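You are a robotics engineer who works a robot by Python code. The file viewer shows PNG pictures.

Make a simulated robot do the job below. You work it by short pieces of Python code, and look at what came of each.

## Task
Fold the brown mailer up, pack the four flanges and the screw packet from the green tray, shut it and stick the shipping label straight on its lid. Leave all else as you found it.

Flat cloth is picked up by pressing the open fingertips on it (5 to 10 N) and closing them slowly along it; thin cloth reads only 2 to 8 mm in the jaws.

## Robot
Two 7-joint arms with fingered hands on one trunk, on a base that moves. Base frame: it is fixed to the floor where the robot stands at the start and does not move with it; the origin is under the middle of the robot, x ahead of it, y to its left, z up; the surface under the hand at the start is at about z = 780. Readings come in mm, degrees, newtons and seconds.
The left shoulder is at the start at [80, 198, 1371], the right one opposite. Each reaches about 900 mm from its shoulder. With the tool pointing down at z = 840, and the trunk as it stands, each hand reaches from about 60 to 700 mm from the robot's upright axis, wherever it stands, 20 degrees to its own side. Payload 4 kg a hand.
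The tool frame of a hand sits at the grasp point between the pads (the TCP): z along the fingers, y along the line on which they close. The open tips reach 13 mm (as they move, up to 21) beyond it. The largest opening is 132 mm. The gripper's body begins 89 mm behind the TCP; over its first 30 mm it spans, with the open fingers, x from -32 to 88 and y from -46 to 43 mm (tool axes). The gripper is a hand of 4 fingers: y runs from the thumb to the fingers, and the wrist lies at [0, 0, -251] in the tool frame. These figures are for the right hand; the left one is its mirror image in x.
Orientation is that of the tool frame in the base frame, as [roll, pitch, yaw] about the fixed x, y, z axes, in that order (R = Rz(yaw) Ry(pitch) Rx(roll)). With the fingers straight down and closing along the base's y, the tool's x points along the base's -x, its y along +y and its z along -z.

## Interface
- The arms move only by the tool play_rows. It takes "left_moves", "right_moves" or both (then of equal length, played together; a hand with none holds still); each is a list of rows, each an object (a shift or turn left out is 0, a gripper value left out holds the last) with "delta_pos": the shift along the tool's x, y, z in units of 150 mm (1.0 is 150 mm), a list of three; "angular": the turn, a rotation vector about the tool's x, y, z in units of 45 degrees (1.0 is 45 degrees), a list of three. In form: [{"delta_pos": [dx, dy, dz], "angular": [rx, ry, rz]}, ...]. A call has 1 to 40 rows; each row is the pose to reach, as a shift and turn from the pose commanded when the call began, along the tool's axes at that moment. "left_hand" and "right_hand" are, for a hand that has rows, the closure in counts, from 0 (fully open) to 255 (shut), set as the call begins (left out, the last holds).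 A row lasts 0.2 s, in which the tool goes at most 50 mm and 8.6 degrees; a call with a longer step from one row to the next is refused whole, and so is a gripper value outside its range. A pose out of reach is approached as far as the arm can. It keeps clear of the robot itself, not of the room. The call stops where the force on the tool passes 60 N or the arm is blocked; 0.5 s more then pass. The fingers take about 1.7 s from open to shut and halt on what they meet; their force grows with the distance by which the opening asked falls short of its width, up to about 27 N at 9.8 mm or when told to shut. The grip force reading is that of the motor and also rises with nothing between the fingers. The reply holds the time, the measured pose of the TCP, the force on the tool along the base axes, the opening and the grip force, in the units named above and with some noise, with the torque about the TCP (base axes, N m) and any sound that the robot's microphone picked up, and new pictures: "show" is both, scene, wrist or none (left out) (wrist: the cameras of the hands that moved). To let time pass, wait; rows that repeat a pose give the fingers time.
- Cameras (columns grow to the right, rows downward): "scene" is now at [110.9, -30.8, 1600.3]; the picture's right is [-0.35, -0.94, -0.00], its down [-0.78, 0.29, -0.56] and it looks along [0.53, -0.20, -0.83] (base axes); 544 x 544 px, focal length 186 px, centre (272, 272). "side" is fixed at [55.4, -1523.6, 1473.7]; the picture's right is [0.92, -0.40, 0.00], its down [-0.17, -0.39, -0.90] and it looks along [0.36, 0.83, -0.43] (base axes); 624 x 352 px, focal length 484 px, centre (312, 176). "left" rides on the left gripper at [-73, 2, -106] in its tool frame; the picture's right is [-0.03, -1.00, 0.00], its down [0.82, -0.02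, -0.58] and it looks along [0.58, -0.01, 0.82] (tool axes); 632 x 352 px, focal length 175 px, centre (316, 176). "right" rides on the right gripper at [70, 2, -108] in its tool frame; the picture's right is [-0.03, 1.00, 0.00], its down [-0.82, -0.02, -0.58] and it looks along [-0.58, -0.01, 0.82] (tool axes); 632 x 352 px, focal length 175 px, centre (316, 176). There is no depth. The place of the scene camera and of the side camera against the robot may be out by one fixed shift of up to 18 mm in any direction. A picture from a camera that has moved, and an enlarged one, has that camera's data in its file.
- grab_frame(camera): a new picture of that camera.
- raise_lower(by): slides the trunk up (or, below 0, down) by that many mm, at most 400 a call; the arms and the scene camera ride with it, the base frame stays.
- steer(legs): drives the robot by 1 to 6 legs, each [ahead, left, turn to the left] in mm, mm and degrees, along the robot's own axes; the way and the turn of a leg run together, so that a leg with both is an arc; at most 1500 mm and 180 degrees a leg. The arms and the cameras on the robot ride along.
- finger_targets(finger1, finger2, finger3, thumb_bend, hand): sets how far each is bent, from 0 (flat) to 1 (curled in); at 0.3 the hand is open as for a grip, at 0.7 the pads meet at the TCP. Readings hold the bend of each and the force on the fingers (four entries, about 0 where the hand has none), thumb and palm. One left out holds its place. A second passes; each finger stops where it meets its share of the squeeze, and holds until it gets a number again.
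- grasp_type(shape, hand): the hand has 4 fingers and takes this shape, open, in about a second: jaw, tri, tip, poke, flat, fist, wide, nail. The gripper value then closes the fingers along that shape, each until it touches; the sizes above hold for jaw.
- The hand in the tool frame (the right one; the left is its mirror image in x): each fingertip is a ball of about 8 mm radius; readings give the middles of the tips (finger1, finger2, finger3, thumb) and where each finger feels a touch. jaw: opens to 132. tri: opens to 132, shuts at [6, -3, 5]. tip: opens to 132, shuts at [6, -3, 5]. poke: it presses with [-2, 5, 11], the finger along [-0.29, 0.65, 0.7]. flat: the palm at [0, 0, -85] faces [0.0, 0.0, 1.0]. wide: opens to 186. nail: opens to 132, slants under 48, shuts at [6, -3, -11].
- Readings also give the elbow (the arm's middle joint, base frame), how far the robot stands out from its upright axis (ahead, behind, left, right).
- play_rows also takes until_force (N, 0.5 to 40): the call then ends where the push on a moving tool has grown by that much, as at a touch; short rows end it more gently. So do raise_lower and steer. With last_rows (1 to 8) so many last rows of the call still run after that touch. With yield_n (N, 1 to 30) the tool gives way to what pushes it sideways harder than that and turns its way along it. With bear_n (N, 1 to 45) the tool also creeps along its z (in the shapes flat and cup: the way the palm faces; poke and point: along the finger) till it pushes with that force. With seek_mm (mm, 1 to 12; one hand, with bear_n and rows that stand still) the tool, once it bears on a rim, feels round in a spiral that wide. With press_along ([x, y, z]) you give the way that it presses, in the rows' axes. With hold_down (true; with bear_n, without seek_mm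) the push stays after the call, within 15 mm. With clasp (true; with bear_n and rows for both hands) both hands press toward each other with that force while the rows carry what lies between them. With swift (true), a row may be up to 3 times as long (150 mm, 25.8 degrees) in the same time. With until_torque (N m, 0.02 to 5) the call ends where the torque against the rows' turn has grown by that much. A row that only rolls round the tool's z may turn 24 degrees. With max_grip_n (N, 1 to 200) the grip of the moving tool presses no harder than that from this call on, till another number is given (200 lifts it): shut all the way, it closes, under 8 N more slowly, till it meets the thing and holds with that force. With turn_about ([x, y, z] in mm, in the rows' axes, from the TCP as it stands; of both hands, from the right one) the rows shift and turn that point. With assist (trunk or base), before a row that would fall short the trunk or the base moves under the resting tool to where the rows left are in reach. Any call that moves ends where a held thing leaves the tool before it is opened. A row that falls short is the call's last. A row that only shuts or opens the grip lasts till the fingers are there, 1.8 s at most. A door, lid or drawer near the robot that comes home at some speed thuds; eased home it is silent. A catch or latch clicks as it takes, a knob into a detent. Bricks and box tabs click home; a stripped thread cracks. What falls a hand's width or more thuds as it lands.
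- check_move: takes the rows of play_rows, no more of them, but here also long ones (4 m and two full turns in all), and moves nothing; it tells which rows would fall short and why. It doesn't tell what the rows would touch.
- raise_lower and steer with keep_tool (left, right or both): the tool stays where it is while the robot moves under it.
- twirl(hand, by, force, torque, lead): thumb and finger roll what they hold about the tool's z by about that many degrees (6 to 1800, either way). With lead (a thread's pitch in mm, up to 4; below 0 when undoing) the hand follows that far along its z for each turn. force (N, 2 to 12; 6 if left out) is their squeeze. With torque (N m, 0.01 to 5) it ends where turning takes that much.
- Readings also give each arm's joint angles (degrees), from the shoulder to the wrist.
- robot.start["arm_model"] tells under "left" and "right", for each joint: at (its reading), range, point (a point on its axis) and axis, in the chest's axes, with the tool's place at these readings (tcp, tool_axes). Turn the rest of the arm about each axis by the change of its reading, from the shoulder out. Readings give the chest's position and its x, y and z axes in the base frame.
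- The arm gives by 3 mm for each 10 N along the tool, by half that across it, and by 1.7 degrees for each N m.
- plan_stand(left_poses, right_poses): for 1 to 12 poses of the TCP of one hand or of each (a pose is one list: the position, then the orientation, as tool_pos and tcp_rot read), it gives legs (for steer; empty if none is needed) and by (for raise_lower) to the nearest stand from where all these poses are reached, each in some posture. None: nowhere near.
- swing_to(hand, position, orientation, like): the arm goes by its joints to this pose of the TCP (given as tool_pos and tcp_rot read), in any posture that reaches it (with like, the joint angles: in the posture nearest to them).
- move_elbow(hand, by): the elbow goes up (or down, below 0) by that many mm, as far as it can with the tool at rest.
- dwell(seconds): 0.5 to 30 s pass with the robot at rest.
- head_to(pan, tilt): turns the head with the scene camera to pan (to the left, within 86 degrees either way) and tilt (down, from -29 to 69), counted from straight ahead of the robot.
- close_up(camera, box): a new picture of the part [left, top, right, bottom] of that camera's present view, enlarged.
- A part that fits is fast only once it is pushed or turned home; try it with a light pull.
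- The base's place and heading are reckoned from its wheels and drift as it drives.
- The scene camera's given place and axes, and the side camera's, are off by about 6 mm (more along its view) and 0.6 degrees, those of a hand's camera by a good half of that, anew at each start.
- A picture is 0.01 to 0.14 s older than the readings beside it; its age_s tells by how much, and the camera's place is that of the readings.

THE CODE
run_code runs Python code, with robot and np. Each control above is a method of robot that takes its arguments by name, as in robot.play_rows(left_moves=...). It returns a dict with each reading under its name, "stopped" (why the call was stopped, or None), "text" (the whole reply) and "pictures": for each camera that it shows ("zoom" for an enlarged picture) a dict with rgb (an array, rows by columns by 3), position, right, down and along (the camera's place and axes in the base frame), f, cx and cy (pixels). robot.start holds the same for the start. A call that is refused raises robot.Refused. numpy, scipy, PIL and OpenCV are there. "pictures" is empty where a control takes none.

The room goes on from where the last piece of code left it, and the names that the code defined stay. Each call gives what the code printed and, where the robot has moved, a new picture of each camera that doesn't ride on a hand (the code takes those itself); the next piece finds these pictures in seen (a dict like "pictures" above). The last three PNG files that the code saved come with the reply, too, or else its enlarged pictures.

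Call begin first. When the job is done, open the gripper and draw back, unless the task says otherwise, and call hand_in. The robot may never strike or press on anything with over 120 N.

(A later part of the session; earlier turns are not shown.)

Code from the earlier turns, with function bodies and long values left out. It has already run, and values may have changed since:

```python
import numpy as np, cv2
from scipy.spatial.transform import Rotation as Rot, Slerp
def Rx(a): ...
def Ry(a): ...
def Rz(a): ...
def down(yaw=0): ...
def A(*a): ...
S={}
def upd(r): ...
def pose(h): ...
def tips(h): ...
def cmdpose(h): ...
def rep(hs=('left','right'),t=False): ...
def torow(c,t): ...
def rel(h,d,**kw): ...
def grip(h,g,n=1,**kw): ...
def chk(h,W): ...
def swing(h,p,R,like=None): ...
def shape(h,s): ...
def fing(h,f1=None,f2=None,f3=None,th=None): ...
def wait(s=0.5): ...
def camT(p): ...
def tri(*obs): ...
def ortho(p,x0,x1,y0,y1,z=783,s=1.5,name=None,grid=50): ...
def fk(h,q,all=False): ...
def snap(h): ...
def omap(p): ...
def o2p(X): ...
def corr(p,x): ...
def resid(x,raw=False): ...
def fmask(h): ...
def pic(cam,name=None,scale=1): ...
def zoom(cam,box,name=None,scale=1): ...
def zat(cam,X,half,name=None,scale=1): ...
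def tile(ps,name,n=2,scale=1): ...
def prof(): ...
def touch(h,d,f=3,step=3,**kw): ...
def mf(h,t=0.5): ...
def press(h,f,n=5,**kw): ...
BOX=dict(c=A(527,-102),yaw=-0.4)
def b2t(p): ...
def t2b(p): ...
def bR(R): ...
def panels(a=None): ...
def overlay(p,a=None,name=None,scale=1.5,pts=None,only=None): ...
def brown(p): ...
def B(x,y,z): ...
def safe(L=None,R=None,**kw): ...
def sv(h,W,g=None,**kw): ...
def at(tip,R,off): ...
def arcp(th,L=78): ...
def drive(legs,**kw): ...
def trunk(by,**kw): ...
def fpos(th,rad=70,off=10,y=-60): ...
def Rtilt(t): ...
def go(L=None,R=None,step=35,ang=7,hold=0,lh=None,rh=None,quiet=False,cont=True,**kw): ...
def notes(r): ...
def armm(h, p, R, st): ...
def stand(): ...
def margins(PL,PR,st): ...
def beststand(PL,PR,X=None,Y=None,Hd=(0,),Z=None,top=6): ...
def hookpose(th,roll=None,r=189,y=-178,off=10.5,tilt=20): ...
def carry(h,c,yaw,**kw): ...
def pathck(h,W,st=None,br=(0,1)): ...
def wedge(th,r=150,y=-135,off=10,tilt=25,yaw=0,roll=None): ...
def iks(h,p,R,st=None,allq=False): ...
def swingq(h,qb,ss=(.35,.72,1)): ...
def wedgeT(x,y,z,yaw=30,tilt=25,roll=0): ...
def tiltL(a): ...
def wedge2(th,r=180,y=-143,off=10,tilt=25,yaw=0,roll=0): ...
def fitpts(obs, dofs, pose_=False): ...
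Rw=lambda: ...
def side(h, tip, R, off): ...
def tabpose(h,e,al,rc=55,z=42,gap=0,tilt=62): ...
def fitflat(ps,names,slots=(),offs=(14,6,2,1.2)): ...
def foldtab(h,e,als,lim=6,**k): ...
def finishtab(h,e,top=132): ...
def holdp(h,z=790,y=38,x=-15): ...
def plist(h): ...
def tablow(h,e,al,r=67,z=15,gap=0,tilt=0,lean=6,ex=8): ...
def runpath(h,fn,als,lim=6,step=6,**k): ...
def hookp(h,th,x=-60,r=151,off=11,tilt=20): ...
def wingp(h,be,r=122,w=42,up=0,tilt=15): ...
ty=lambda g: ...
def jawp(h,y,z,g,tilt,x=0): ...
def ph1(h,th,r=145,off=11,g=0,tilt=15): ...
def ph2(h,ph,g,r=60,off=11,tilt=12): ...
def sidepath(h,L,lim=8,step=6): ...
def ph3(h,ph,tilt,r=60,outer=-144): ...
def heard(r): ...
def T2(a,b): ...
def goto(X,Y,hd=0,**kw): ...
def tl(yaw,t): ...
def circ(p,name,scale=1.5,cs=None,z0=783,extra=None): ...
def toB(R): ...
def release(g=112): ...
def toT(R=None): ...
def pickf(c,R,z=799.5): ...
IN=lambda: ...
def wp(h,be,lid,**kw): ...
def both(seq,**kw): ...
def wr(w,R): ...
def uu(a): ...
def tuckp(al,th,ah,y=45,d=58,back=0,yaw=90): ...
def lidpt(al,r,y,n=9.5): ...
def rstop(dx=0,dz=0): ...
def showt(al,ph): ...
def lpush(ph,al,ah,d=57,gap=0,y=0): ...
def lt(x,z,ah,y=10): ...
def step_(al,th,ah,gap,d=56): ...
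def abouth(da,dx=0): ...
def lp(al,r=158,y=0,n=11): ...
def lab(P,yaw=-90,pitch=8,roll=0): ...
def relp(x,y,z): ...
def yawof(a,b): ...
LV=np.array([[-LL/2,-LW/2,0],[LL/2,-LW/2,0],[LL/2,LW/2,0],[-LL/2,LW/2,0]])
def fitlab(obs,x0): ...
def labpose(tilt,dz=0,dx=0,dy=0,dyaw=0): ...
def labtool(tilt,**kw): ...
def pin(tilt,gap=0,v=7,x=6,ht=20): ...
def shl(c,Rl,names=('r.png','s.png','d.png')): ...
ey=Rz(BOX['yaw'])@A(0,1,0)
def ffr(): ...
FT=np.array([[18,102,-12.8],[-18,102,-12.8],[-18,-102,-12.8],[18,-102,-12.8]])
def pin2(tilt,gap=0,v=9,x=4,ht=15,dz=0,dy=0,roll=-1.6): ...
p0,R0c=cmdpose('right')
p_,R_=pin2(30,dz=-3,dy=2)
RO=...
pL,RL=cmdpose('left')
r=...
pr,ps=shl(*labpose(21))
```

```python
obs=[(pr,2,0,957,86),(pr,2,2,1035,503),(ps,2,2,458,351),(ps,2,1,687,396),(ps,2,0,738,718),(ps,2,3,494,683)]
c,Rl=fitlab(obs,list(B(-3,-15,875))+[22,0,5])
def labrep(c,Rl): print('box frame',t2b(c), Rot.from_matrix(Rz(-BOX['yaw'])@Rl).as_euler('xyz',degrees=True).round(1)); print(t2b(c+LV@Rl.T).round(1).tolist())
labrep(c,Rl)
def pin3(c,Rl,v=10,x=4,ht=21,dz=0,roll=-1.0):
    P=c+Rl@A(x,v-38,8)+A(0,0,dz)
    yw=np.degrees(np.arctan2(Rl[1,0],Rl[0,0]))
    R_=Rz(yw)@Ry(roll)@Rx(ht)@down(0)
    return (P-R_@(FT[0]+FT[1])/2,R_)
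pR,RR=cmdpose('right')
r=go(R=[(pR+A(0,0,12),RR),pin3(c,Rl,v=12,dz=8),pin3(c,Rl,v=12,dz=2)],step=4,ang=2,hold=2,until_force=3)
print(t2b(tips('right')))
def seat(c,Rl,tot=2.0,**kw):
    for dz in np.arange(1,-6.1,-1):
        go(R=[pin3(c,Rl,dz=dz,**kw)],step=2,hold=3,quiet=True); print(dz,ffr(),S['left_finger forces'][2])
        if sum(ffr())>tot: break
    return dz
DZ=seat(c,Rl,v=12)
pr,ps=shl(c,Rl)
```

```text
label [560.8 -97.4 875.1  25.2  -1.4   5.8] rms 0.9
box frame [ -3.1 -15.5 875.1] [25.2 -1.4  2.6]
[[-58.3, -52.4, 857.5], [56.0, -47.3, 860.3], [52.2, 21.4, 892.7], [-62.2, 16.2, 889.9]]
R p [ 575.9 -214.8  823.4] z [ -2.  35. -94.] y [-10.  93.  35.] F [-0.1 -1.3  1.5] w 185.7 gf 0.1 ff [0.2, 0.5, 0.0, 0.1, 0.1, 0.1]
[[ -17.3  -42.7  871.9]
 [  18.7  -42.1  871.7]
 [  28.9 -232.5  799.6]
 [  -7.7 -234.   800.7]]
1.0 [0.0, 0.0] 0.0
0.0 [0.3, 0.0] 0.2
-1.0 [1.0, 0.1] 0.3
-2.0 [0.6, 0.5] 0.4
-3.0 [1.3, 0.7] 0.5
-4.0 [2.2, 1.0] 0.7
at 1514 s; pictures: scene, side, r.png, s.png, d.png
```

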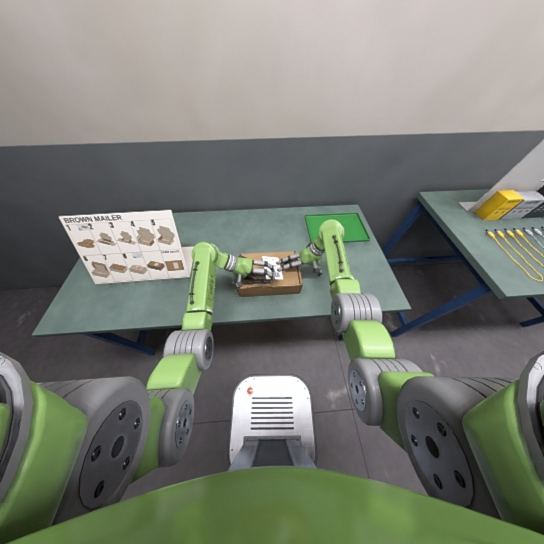

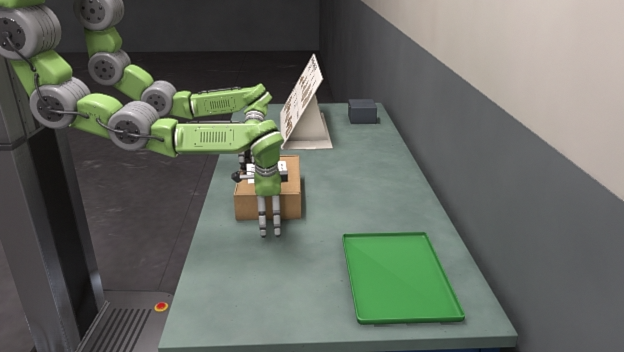

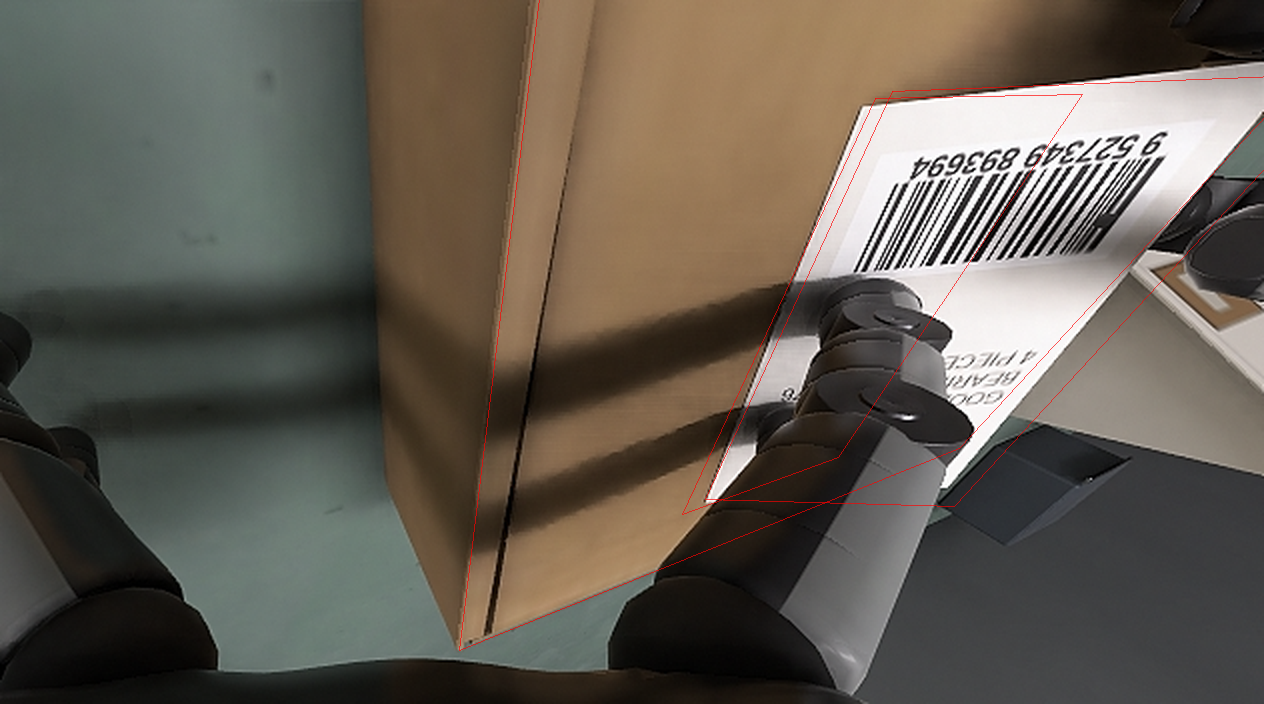

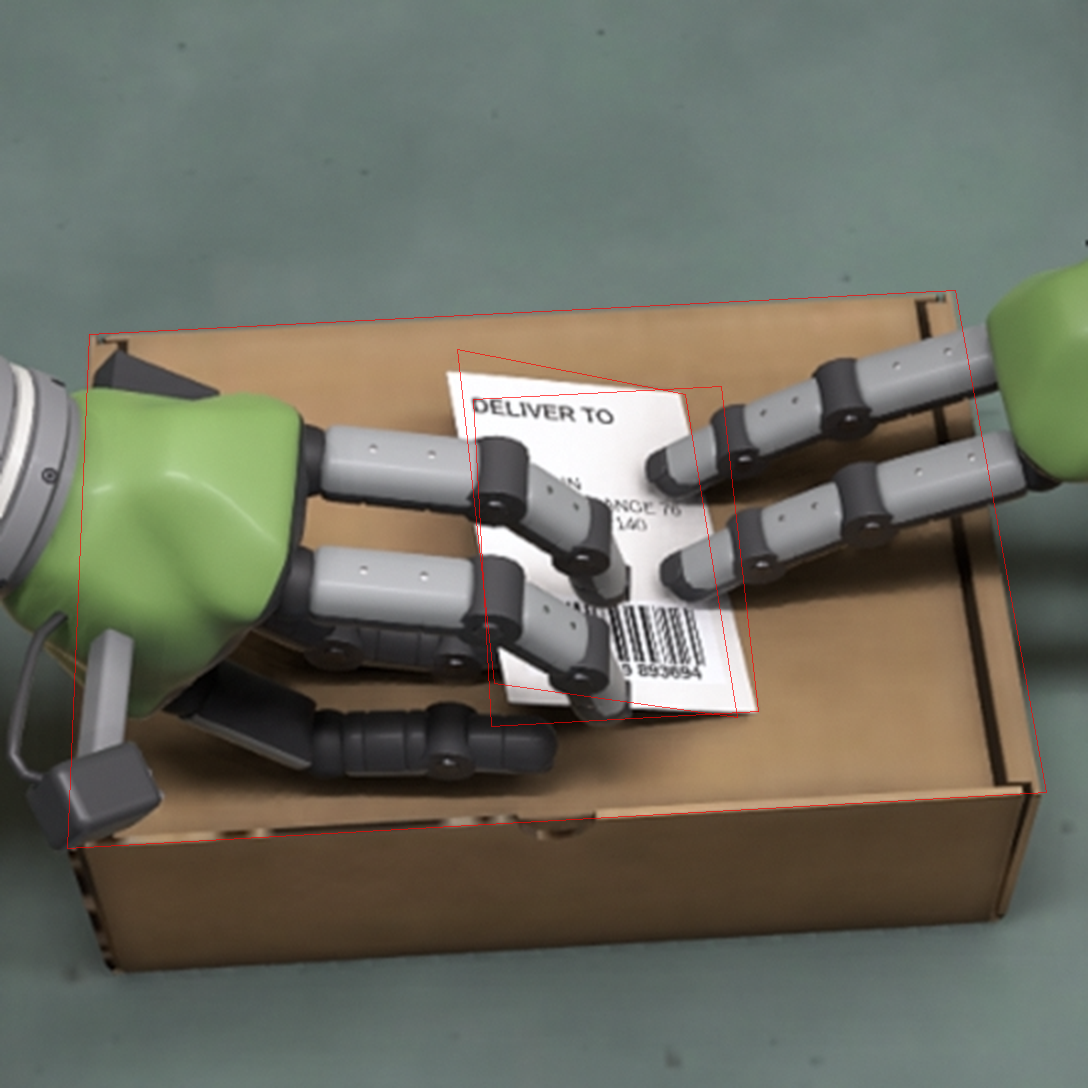

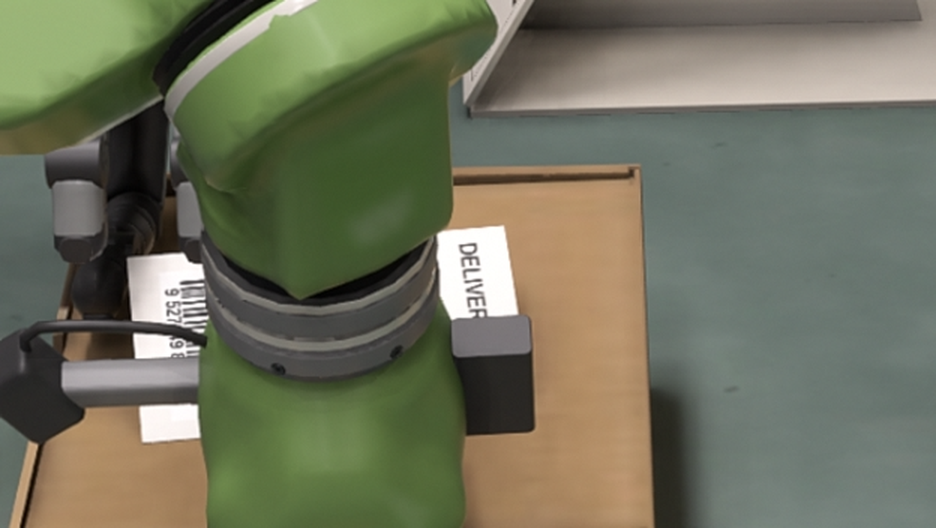

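```python
r=grip('left',255,8,max_grip_n=15)
print(t2b(tips('left')),S['left_touch']); rep('right')
if min(S['left_finger forces'][1:3])>5:
    pR,RR=cmdpose('right')
    r=go(R=[(pR+A(0,0,10)-ey*2,RR),(pR+A(0,0,70)-ey*50,RR)],step=10,hold=1)
    pL,RL=cmdpose('left')
    r=go(L=[(pL+A(0,0,30),RL)],step=5,hold=2)
print(t2b(tips('left')),S['left_touch'])
pr,ps=shl(*labpose(30,dz=20))
```

```text
L p [507.9 -76.9 880.5] z [ -1. -82. -57.] y [ -4. -57.  82.] F [ 0.1 -1.2 -0.7] w 0.0 gf 15.4 ff [0.0, 3.5, 4.1, 0.0, 0.0, 0.1]
[[-73.4   1.5 882.6]
 [-37.3  -1.3 883.6]
 [-36.2   4.5 872.9]
 [-72.7   7.  873.2]] [None, [18.1, 0.7, 6.8], [19.2, -1.3, 4.7], None]
R p [ 577.1 -213.7  821.6] z [ -2.  36. -93.] y [-10.  93.  36.] F [0.4 0.8 2.9] w 186.1 gf 0.0 ff [2.4, 1.1, 0.1, 0.0, 0.0, 0.0]
[[-73.4   1.5 882.6]
 [-37.3  -1.3 883.6]
 [-36.2   4.5 872.9]
 [-72.7   7.  873.2]] [None, [18.1, 0.7, 6.8], [19.2, -1.3, 4.7], None]
at 1516 s; pictures: scene, side, r.png, s.png, d.png
```

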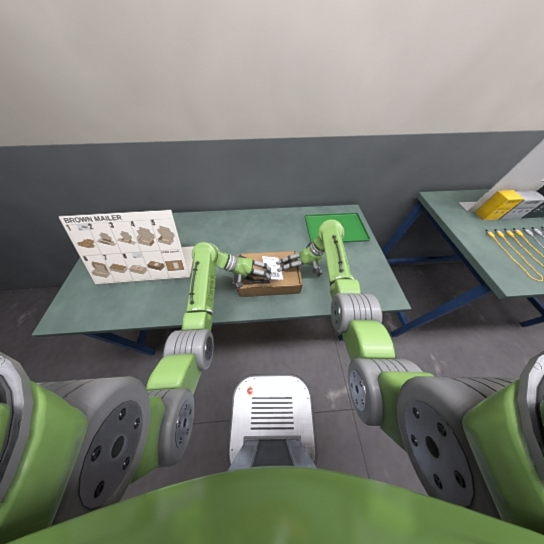

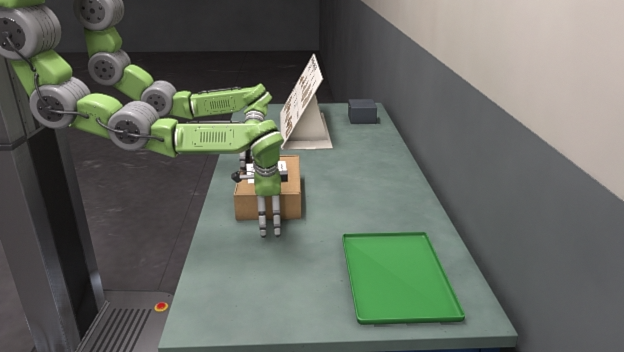

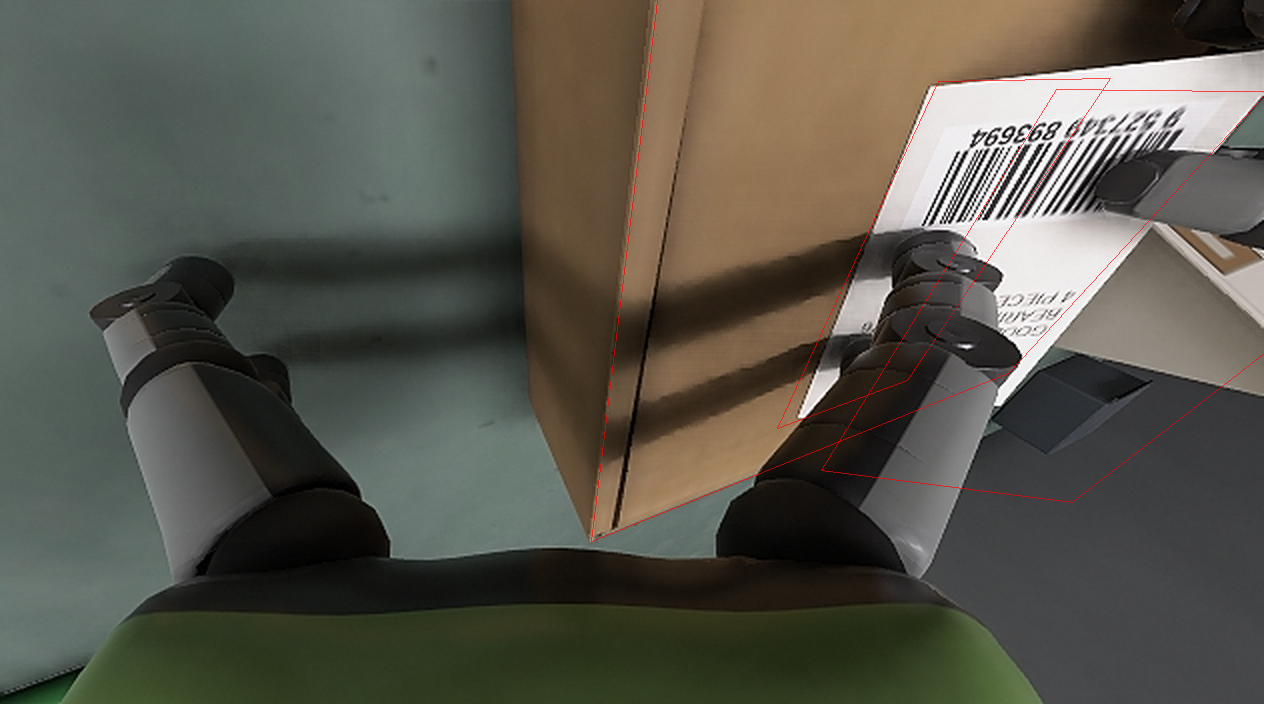

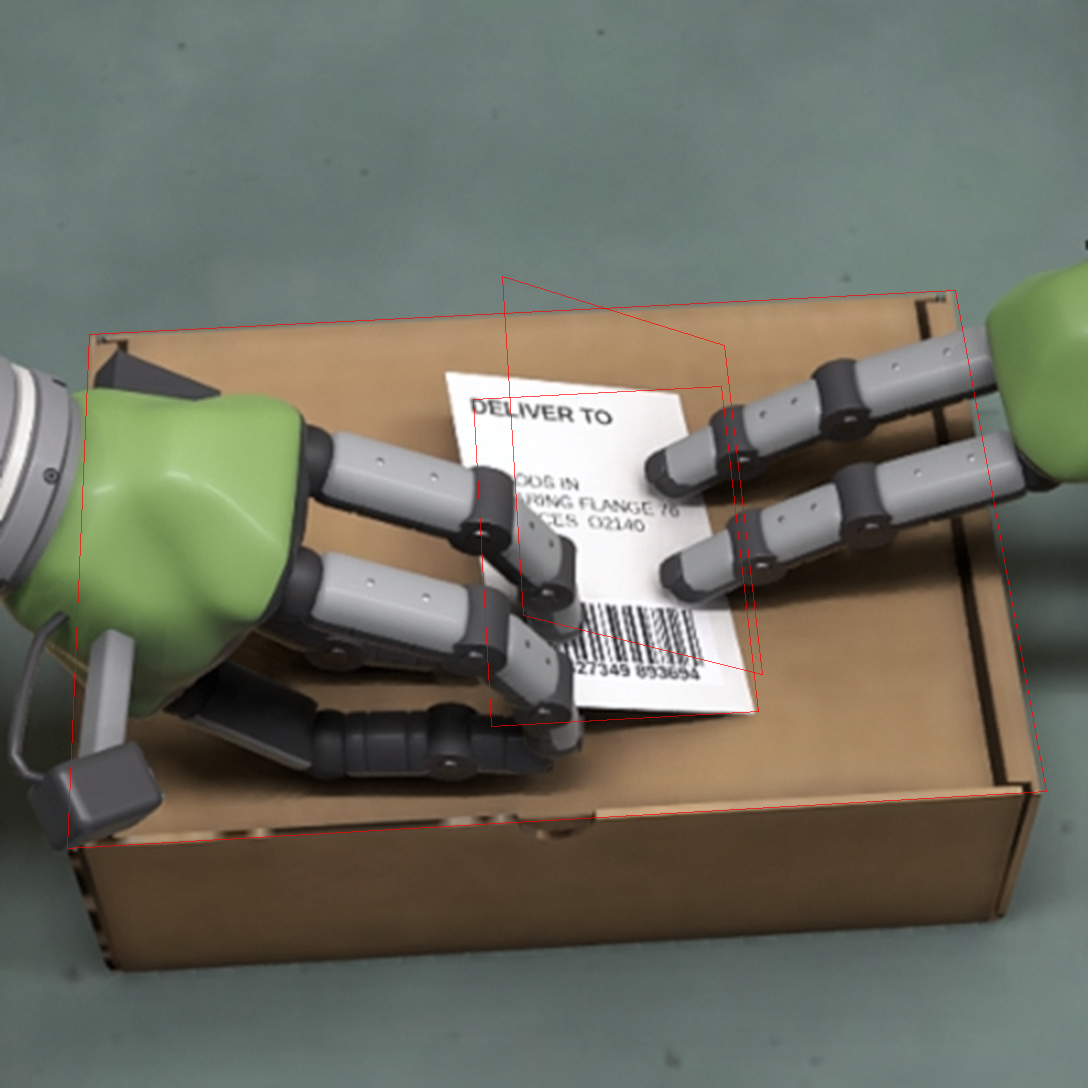

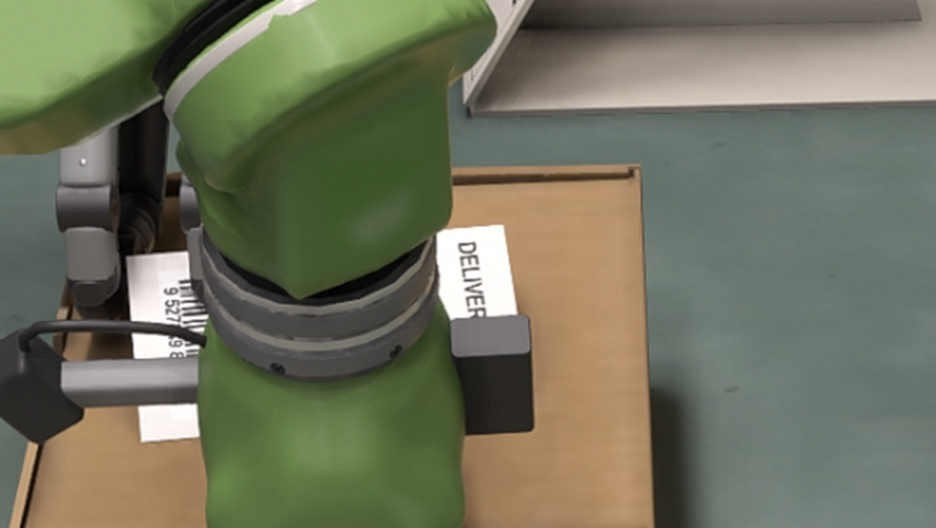

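```python
wait(0.6); rep('left')
pR,RR=cmdpose('right')
r=go(R=[(pR+A(0,0,10)-ey*2,RR),(pR+A(0,0,70)-ey*50,RR)],step=10,hold=1); rep('left')
pL,RL=cmdpose('left')
r=go(L=[(pL+A(0,0,12),RL)],step=3,hold=2)
if min(S['left_finger forces'][1:3])>2: r=go(L=[(pL+A(0,0,30),RL)],step=5,hold=2)
print(t2b(tips('left')),S['left_touch'])
pr,ps=shl(*labpose(30,dz=20))
```

```text
L p [508.1 -77.5 882. ] z [ -1. -82. -57.] y [ -4. -57.  82.] F [ 1.1 -0.7 -1.1] w 0.0 gf 14.7 ff [0.1, 13.1, 13.5, 0.1, 0.1, 0.0]
R p [ 578.9 -264.5  889.2] z [ -2.  35. -94.] y [-10.  93.  35.] F [-1.   0.3  0.6] w 185.7 gf 0.1 ff [0.0, 0.0, 0.0, 0.0, 0.1, 0.0]
L p [508.3 -76.9 882.3] z [ -1. -82. -57.] y [ -4. -57.  82.] F [-0.2  0.5  0.8] w 0.0 gf 15.2 ff [0.0, 14.0, 13.7, 0.0, 0.1, 0.0]
L p [509.2 -77.8 893.4] z [ -1. -82. -57.] y [ -4. -57.  82.] F [-0.3  0.6 -0.3] w 0.0 gf 14.8 ff [0.0, 13.5, 13.6, 0.1, 0.0, 0.1]
L p [508.9 -77.2 912.8] z [ -1. -82. -57.] y [ -4. -57.  82.] F [-0.8 -0.3  0.2] w 0.0 gf 15.0 ff [0.1, 13.6, 13.5, 0.0, 0.0, 0.0]
[[-72.3   1.1 914.9]
 [-36.7  -0.5 915.8]
 [-35.6   4.9 906.8]
 [-71.3   7.4 906.5]] [None, [18.3, 0.7, 4.8], [18.9, -0.4, 4.1], None]
at 1522 s; pictures: scene, side, r.png, s.png, d.png
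```

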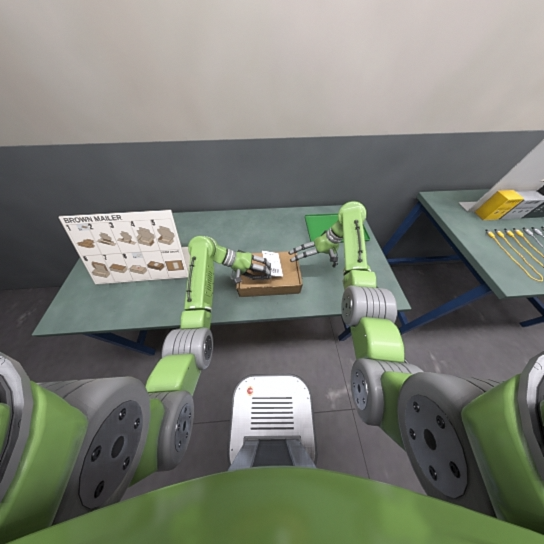

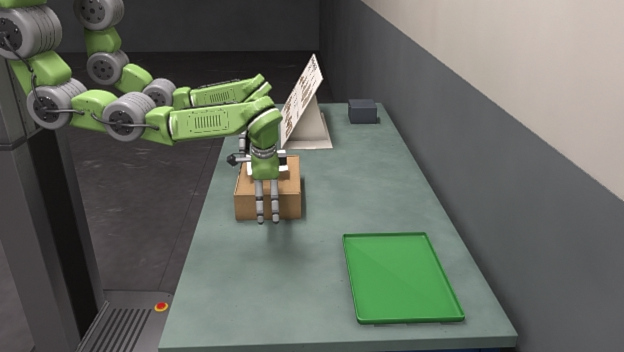

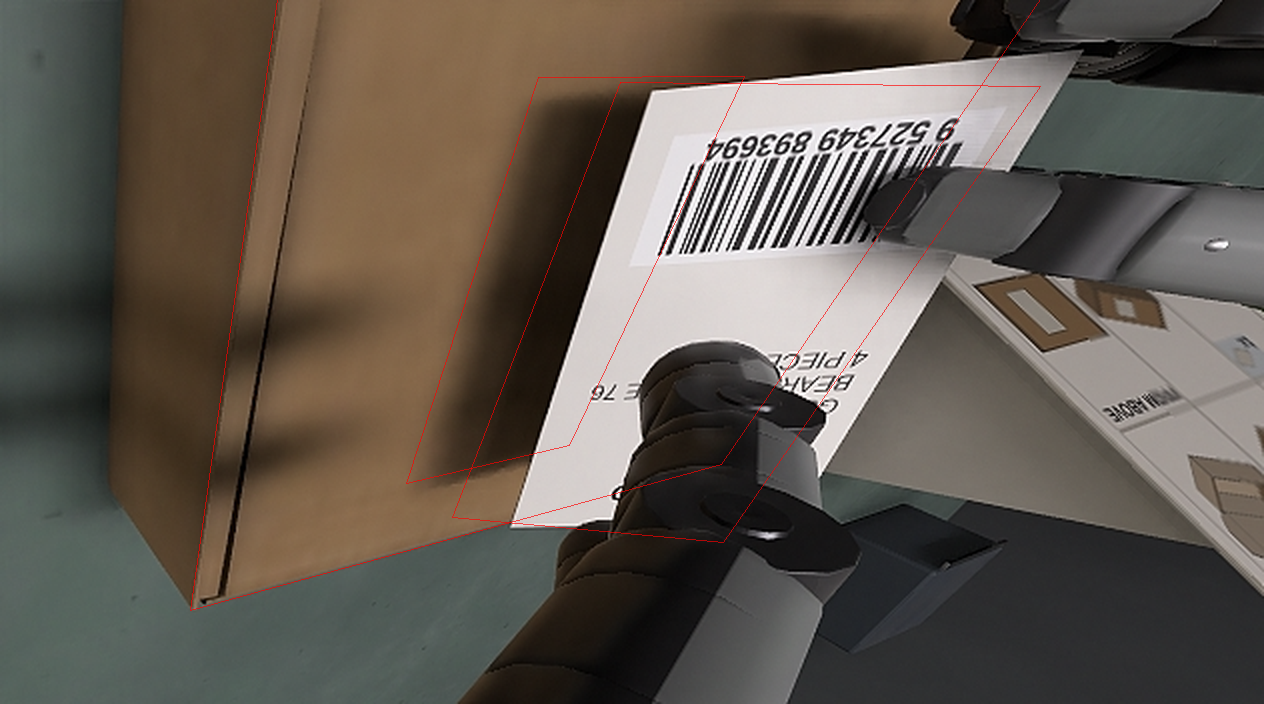

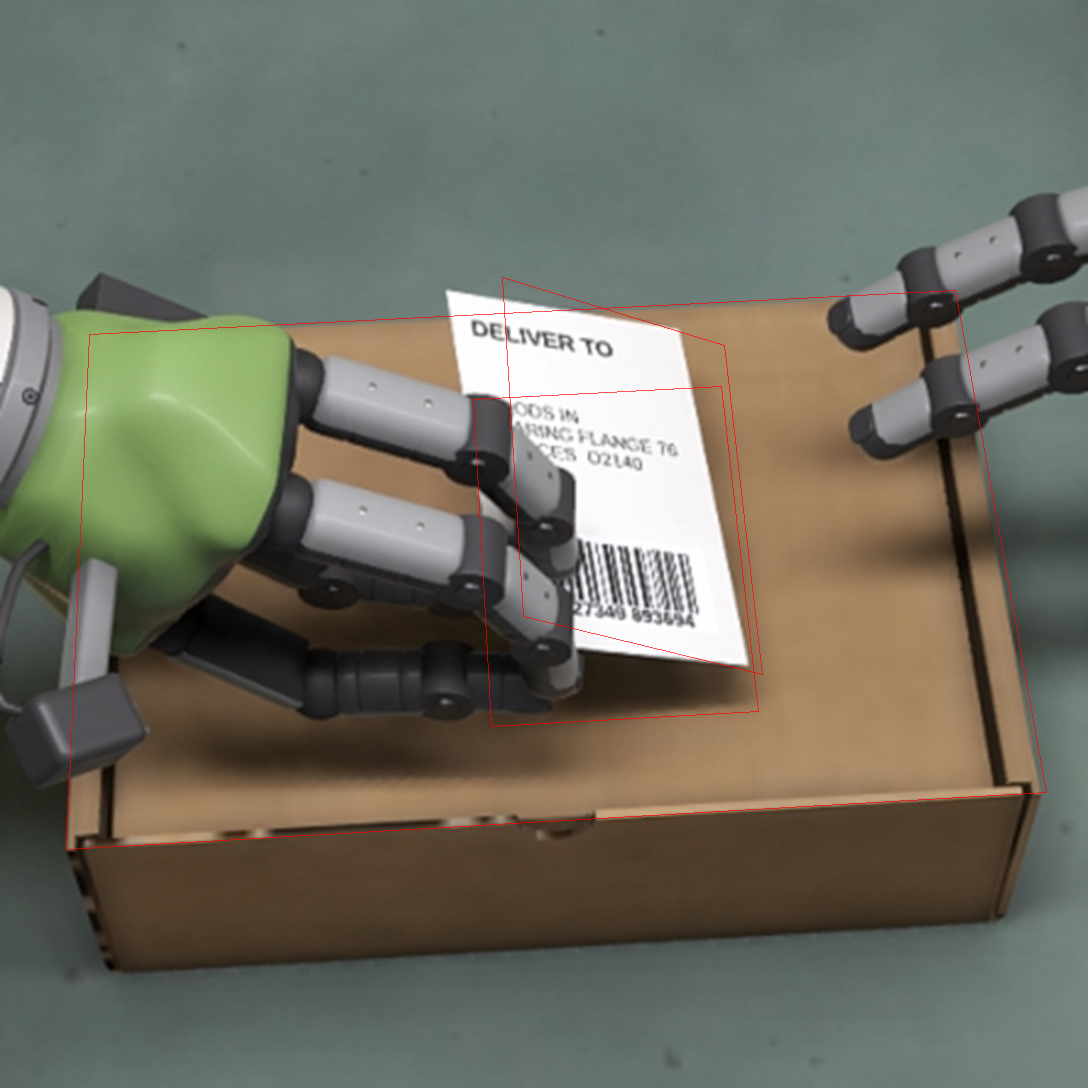

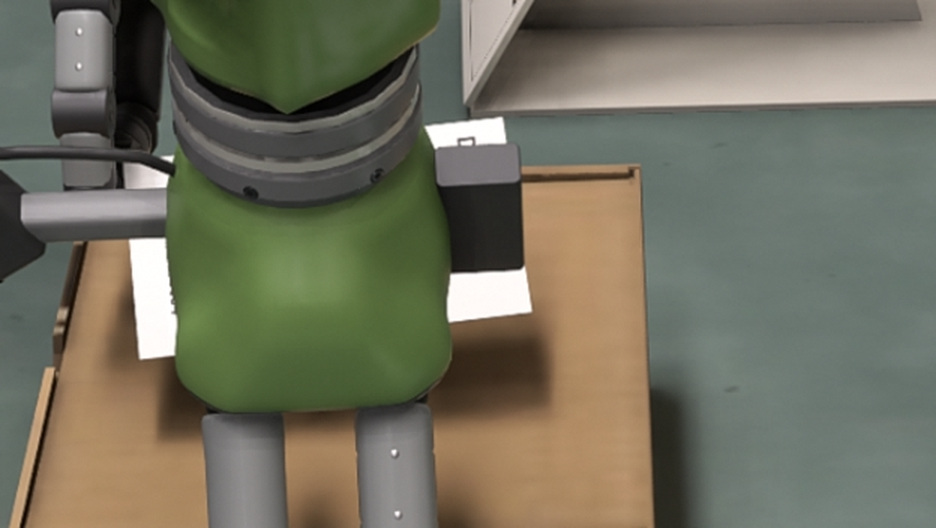

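```python
obs=[(pr,2,0,651,91),(pr,2,1,511,527),(pr,2,3,1080,51),(pr,2,(2,3),831,470),(ps,2,2,446,290),(ps,2,1,680,329),(ps,2,0,749,665)]
c,Rl=fitlab(obs,list(B(-3,-15,900))+[25,0,8]); labrep(c,Rl)
pL,RL=pose('left'); c_lt=RL.T@(c-pL); R_lt=RL.T@Rl
print('pinch in label',Rl.T@((tips('left')[1]+tips('left')[2])/2-c), 'tool z in label',Rl.T@RL[:,2])
def ltool(c,Rl): Rt=Rl@R_lt.T; return (c-Rt@c_lt,Rt)
RG=np.array([[-1,0,0],[0,0,1],[0,1,0]],float).T  # columns: tool x,y,z in label frame
def rtool(c,Rl,d=9,back=0): Rt=Rl@RG; return (c+Rl@A(0,-38+d-back,0)-Rt@A(0,0,5),Rt)
print(np.linalg.det(RG))
cH,RH=B(0,-10,975),bR(Rx(0))
import inspect
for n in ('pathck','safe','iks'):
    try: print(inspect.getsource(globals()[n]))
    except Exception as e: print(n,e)
print(S['left_joint angles'],S['right_joint angles'])
```

```text
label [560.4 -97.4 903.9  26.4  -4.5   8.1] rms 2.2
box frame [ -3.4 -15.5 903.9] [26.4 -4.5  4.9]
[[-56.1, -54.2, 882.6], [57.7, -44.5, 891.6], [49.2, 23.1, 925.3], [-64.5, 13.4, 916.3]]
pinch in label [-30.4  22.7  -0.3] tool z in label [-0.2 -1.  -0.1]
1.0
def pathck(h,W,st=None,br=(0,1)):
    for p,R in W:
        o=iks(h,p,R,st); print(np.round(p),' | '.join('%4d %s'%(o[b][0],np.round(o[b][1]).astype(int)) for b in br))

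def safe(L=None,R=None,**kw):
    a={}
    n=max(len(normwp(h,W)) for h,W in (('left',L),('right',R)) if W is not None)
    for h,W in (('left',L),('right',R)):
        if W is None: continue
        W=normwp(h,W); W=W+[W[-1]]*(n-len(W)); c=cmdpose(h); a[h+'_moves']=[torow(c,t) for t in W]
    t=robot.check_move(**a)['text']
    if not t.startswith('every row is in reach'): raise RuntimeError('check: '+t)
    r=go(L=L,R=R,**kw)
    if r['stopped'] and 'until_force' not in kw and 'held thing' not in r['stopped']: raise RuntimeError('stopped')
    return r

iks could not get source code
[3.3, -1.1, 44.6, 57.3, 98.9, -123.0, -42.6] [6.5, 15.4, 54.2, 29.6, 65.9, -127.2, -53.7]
at 1522 s; pictures: none, as the robot has not moved
```

```python
def labR(tilt,dz=0,dx=0,dy=0,dyaw=0):
    # left long edge low, on the lid
    Rl=bR(Rz(dyaw)@Ry(-1.6)@Rx(-tilt)); c=B(dx,17.5+dy,859.6+dz)+Rl@A(0,-38,0); return c,Rl
for t in (0,5):
    cH,RH=B(0,-10,975),bR(Rx(t))
    print('left',t); pathck('left',[ltool(cH,RH)])
    print('right',t); pathck('right',[rtool(cH,RH,back=60),rtool(cH,RH)])
pathck('right',[rtool(*labR(35,dz=40)),rtool(*labR(35))])
cH,RH=B(0,-10,975),bR(Rx(0))
for h,W in (('left',[ltool(B(0,-10,950),bR(Rx(20))),ltool(cH,RH)]),('right',[rtool(cH+A(0,0,-10),bR(Rx(-35)),back=110),rtool(cH,RH,back=70),rtool(cH,RH),rtool(*labR(35,dz=40)),rtool(*labR(35))])):
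    cc=cmdpose(h); print(h,robot.check_move(**{h+'_moves':[torow(cc,w) for w in W]})['text'][:400])
```

```text
left 0
[515. -64. 974.]   15 [   9    8   46   31 -148  133   33] |   16 [   9    7   55   20  128 -132  -54]
right 0
[ 569. -186.  975.]    8 [  15   37   20   15 -149  138   18] |    8 [  15   37   20   15  137 -138  -56]
[ 565. -126.  975.]   13 [   9   28   31   16 -139  128   28] |   13 [   9   28   31   16  132 -128  -61]
left 5
[515. -64. 977.]   11 [   9    5   62   17 -152  131   32] |   16 [   9    5   58   23  124 -132  -51]
right 5
[ 569. -185.  967.]    0 [  15   51   -2   15 -148  140   10] |    0 [  15   51   -2   15  141 -140  -61]
[ 565. -126.  972.]    9 [   9   34   23   12 -137  130   21] |    9 [   9   34   23   12  137 -130  -64]
[ 564. -123.  941.]    1 [   4   12   67    6 -163  114   44] |   21 [   4   12   54   29   97 -121  -51]
[ 564. -123.  901.]    2 [   4   14   59    9 -161  111   42] |   23 [   4   14   48   26   93 -116  -59]
left every row is in reach
left fingertips at the last pose, as now bent (base frame): [[441.0, -235.0, 980.0], [473.0, -251.0, 980.0], [474.0, -251.0, 969.0], [442.0, -234.0, 969.0]]
right every row is in reach
right fingertips at the last pose, as now bent (base frame): [[480.0, -258.0, 990.0], [514.0, -269.0, 991.0], [484.0, -384.0, 825.0], [449.0, -373.0, 826.0]]
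at 1522 s; pictures: scene, side
```

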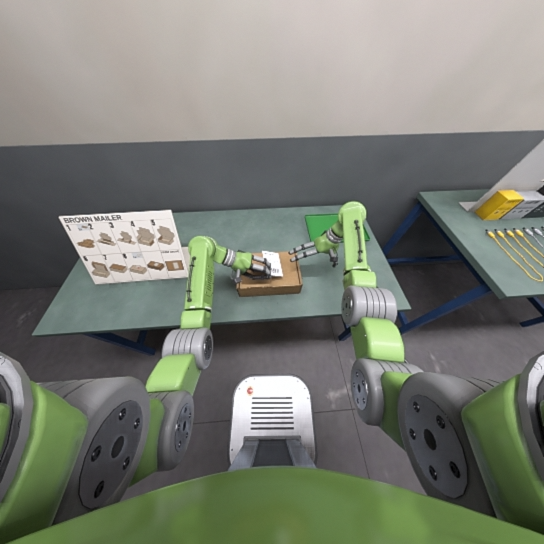

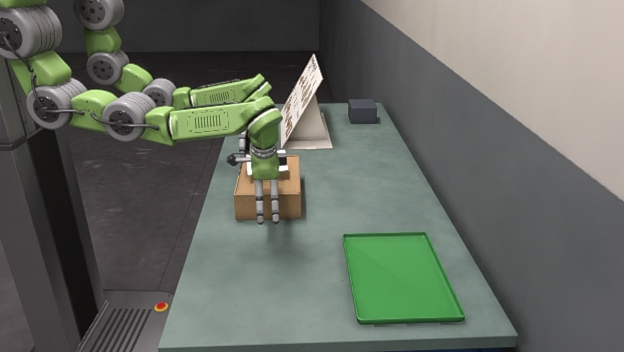

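```python
cH,RH=B(-20,-5,968),bR(Rx(-2))
pathck('left',[ltool(cH,RH)]); pathck('right',[rtool(cH,RH,back=60),rtool(cH,RH)])
pR,RR=cmdpose('right')
r=sv('right',[(pR+A(0,0,60)-ey*15,RR)],step=20)
shape('right','jaw')
r=grip('right',165,6,max_grip_n=15)
r=sv('left',[ltool(B(-10,-10,945),bR(Rx(22))),ltool(cH,RH)],step=10,ang=3,hold=2)
r=sv('right',[rtool(cH+A(0,0,-10),bR(Rx(-35)),back=100),rtool(cH,RH,back=60)],step=15,ang=4,hold=2)
pr,ps=shl(cH,RH)
```

```text
[494. -61. 966.]   15 [  10    2   58   20 -149  134   26] |   15 [  10    2   58   20  130 -134  -55]
[ 549. -182.  971.]   12 [  16   25   33   18 -150  138   22] |   12 [  16   25   33   18  136 -138  -53]
[ 545. -122.  969.]   18 [   9   18   38   22 -140  128   32] |   18 [   9   18   38   22  131 -128  -57]
R p [ 580.3 -278.   948.3] z [ -2.  35. -94.] y [-10.  93.  35.] F [-0.3  0.5  0.1] w 185.7 gf 0.1 ff [0.0, 0.0, 0.0, 0.0, 0.0, 0.0]
R p [ 580.2 -278.8  950. ] z [ -2.  35. -94.] y [-10.  93.  35.] F [0.5 0.3 1. ] w 46.7 gf 0.0 ff [0.0, 0.0, 0.1, 0.0, 0.0, 0.1]
L p [495.1 -57.8 964.6] z [-12. -99. -11.] y [ -5. -10.  99.] F [ 1.1 -0.2 -0.1] w 0.0 gf 15.1 ff [0.0, 13.5, 13.5, 0.0, 0.0, 0.1]
R p [ 547.4 -181.5  970.8] z [ -6. 100.  -4.] y [ -0.   4. 100.] F [-1.3 -0.2  0.5] w 46.7 gf 0.0 ff [0.0, 0.0, 0.0, 0.0, 0.0, 0.0]
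at 1534 s; pictures: scene, side, r.png, s.png, d.png
```

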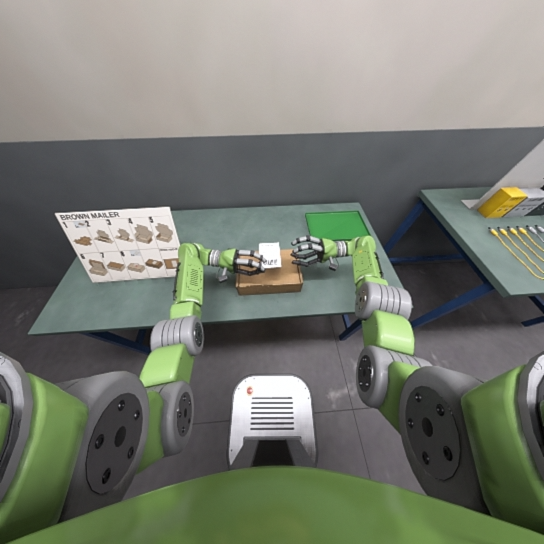

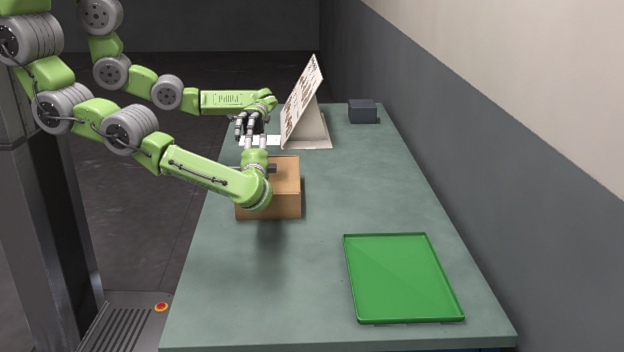

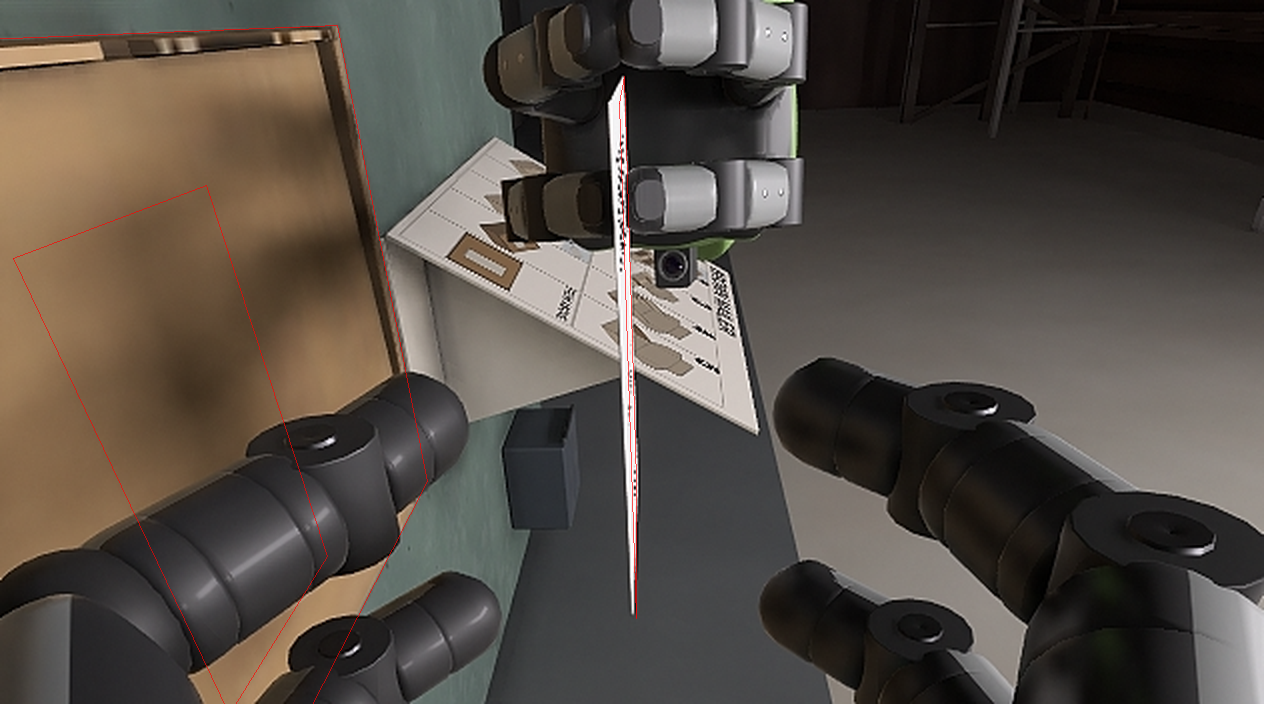

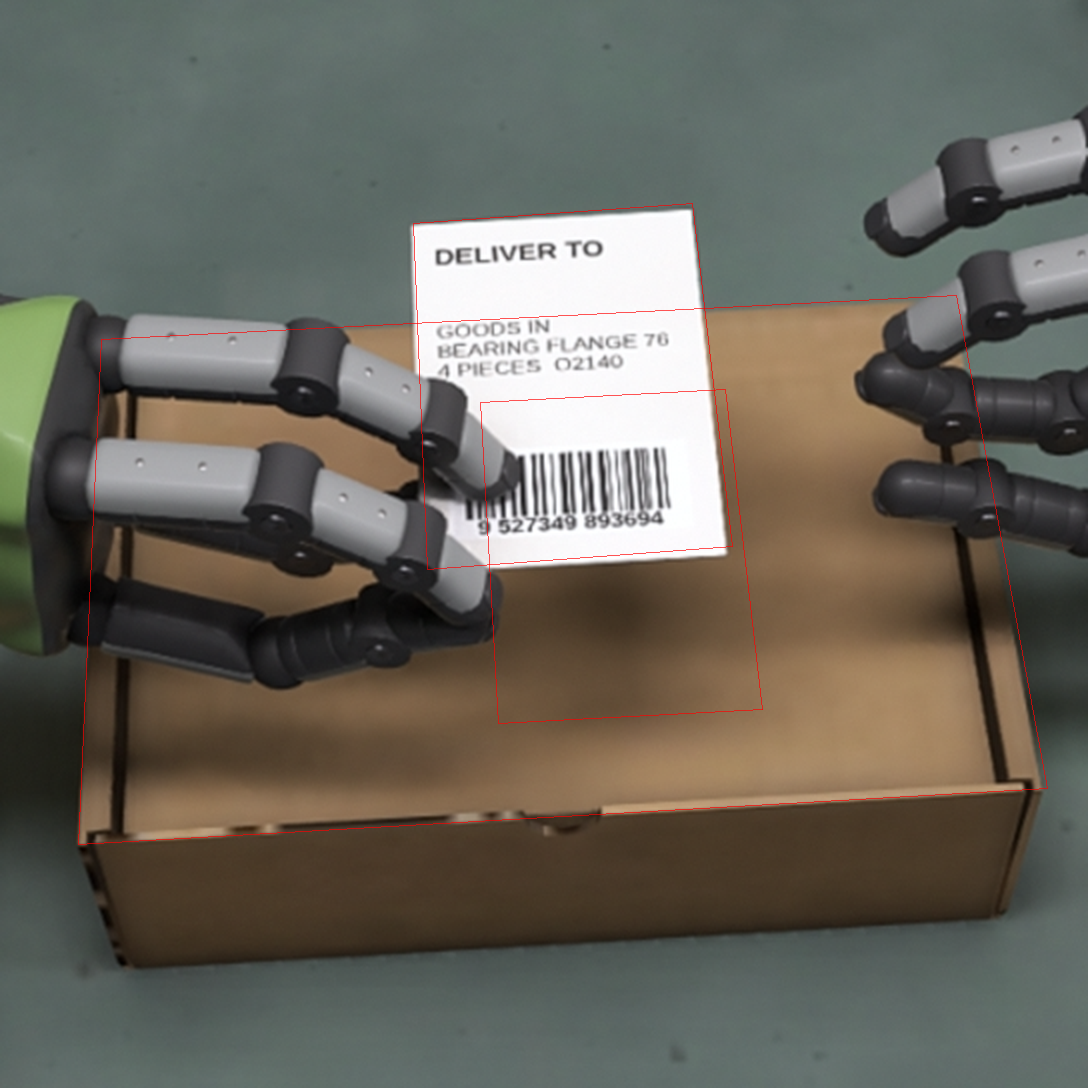

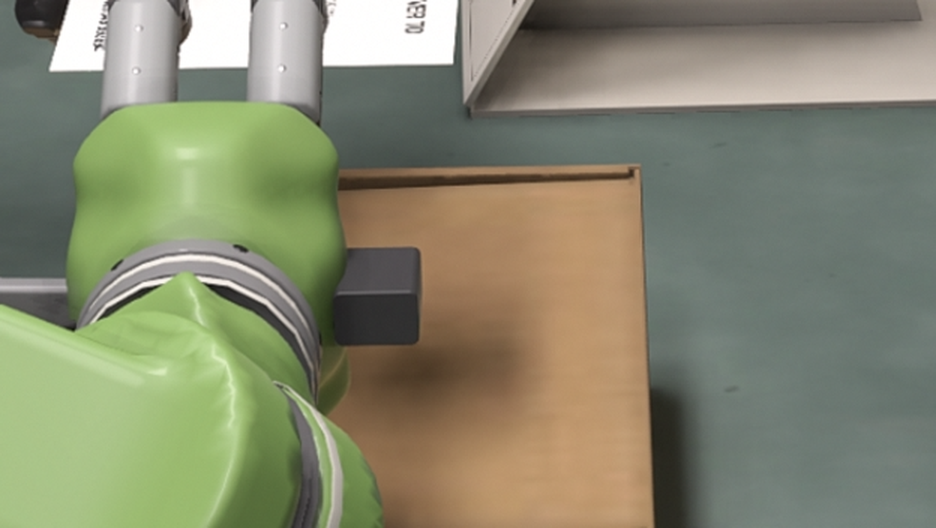

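```python
cG,RGl=cH+A(0,0.8,-1.2),bR(Rx(-1))
r=sv('right',[rtool(cG,RGl,back=15,d=10),rtool(cG,RGl,d=10)],step=6,hold=3,until_force=4)
print((tips('right')-cG)@RGl)
pr,ps=shl(cG,RGl)
```

```text
R p [ 544.1 -119.   966.4] z [ -6. 100.  -3.] y [ -0.   3. 100.] F [ 0.2  0.5 -0.3] w 46.7 gf 0.0 ff [0.0, 0.0, 0.0, 0.0, 0.1, 0.0]
[[-19.7 -26.9  30.4]
 [ 17.1 -26.8  30.2]
 [ 17.3 -27.2 -32.2]
 [-19.  -26.8 -31.9]]
at 1538 s; pictures: scene, side, r.png, s.png, d.png
```

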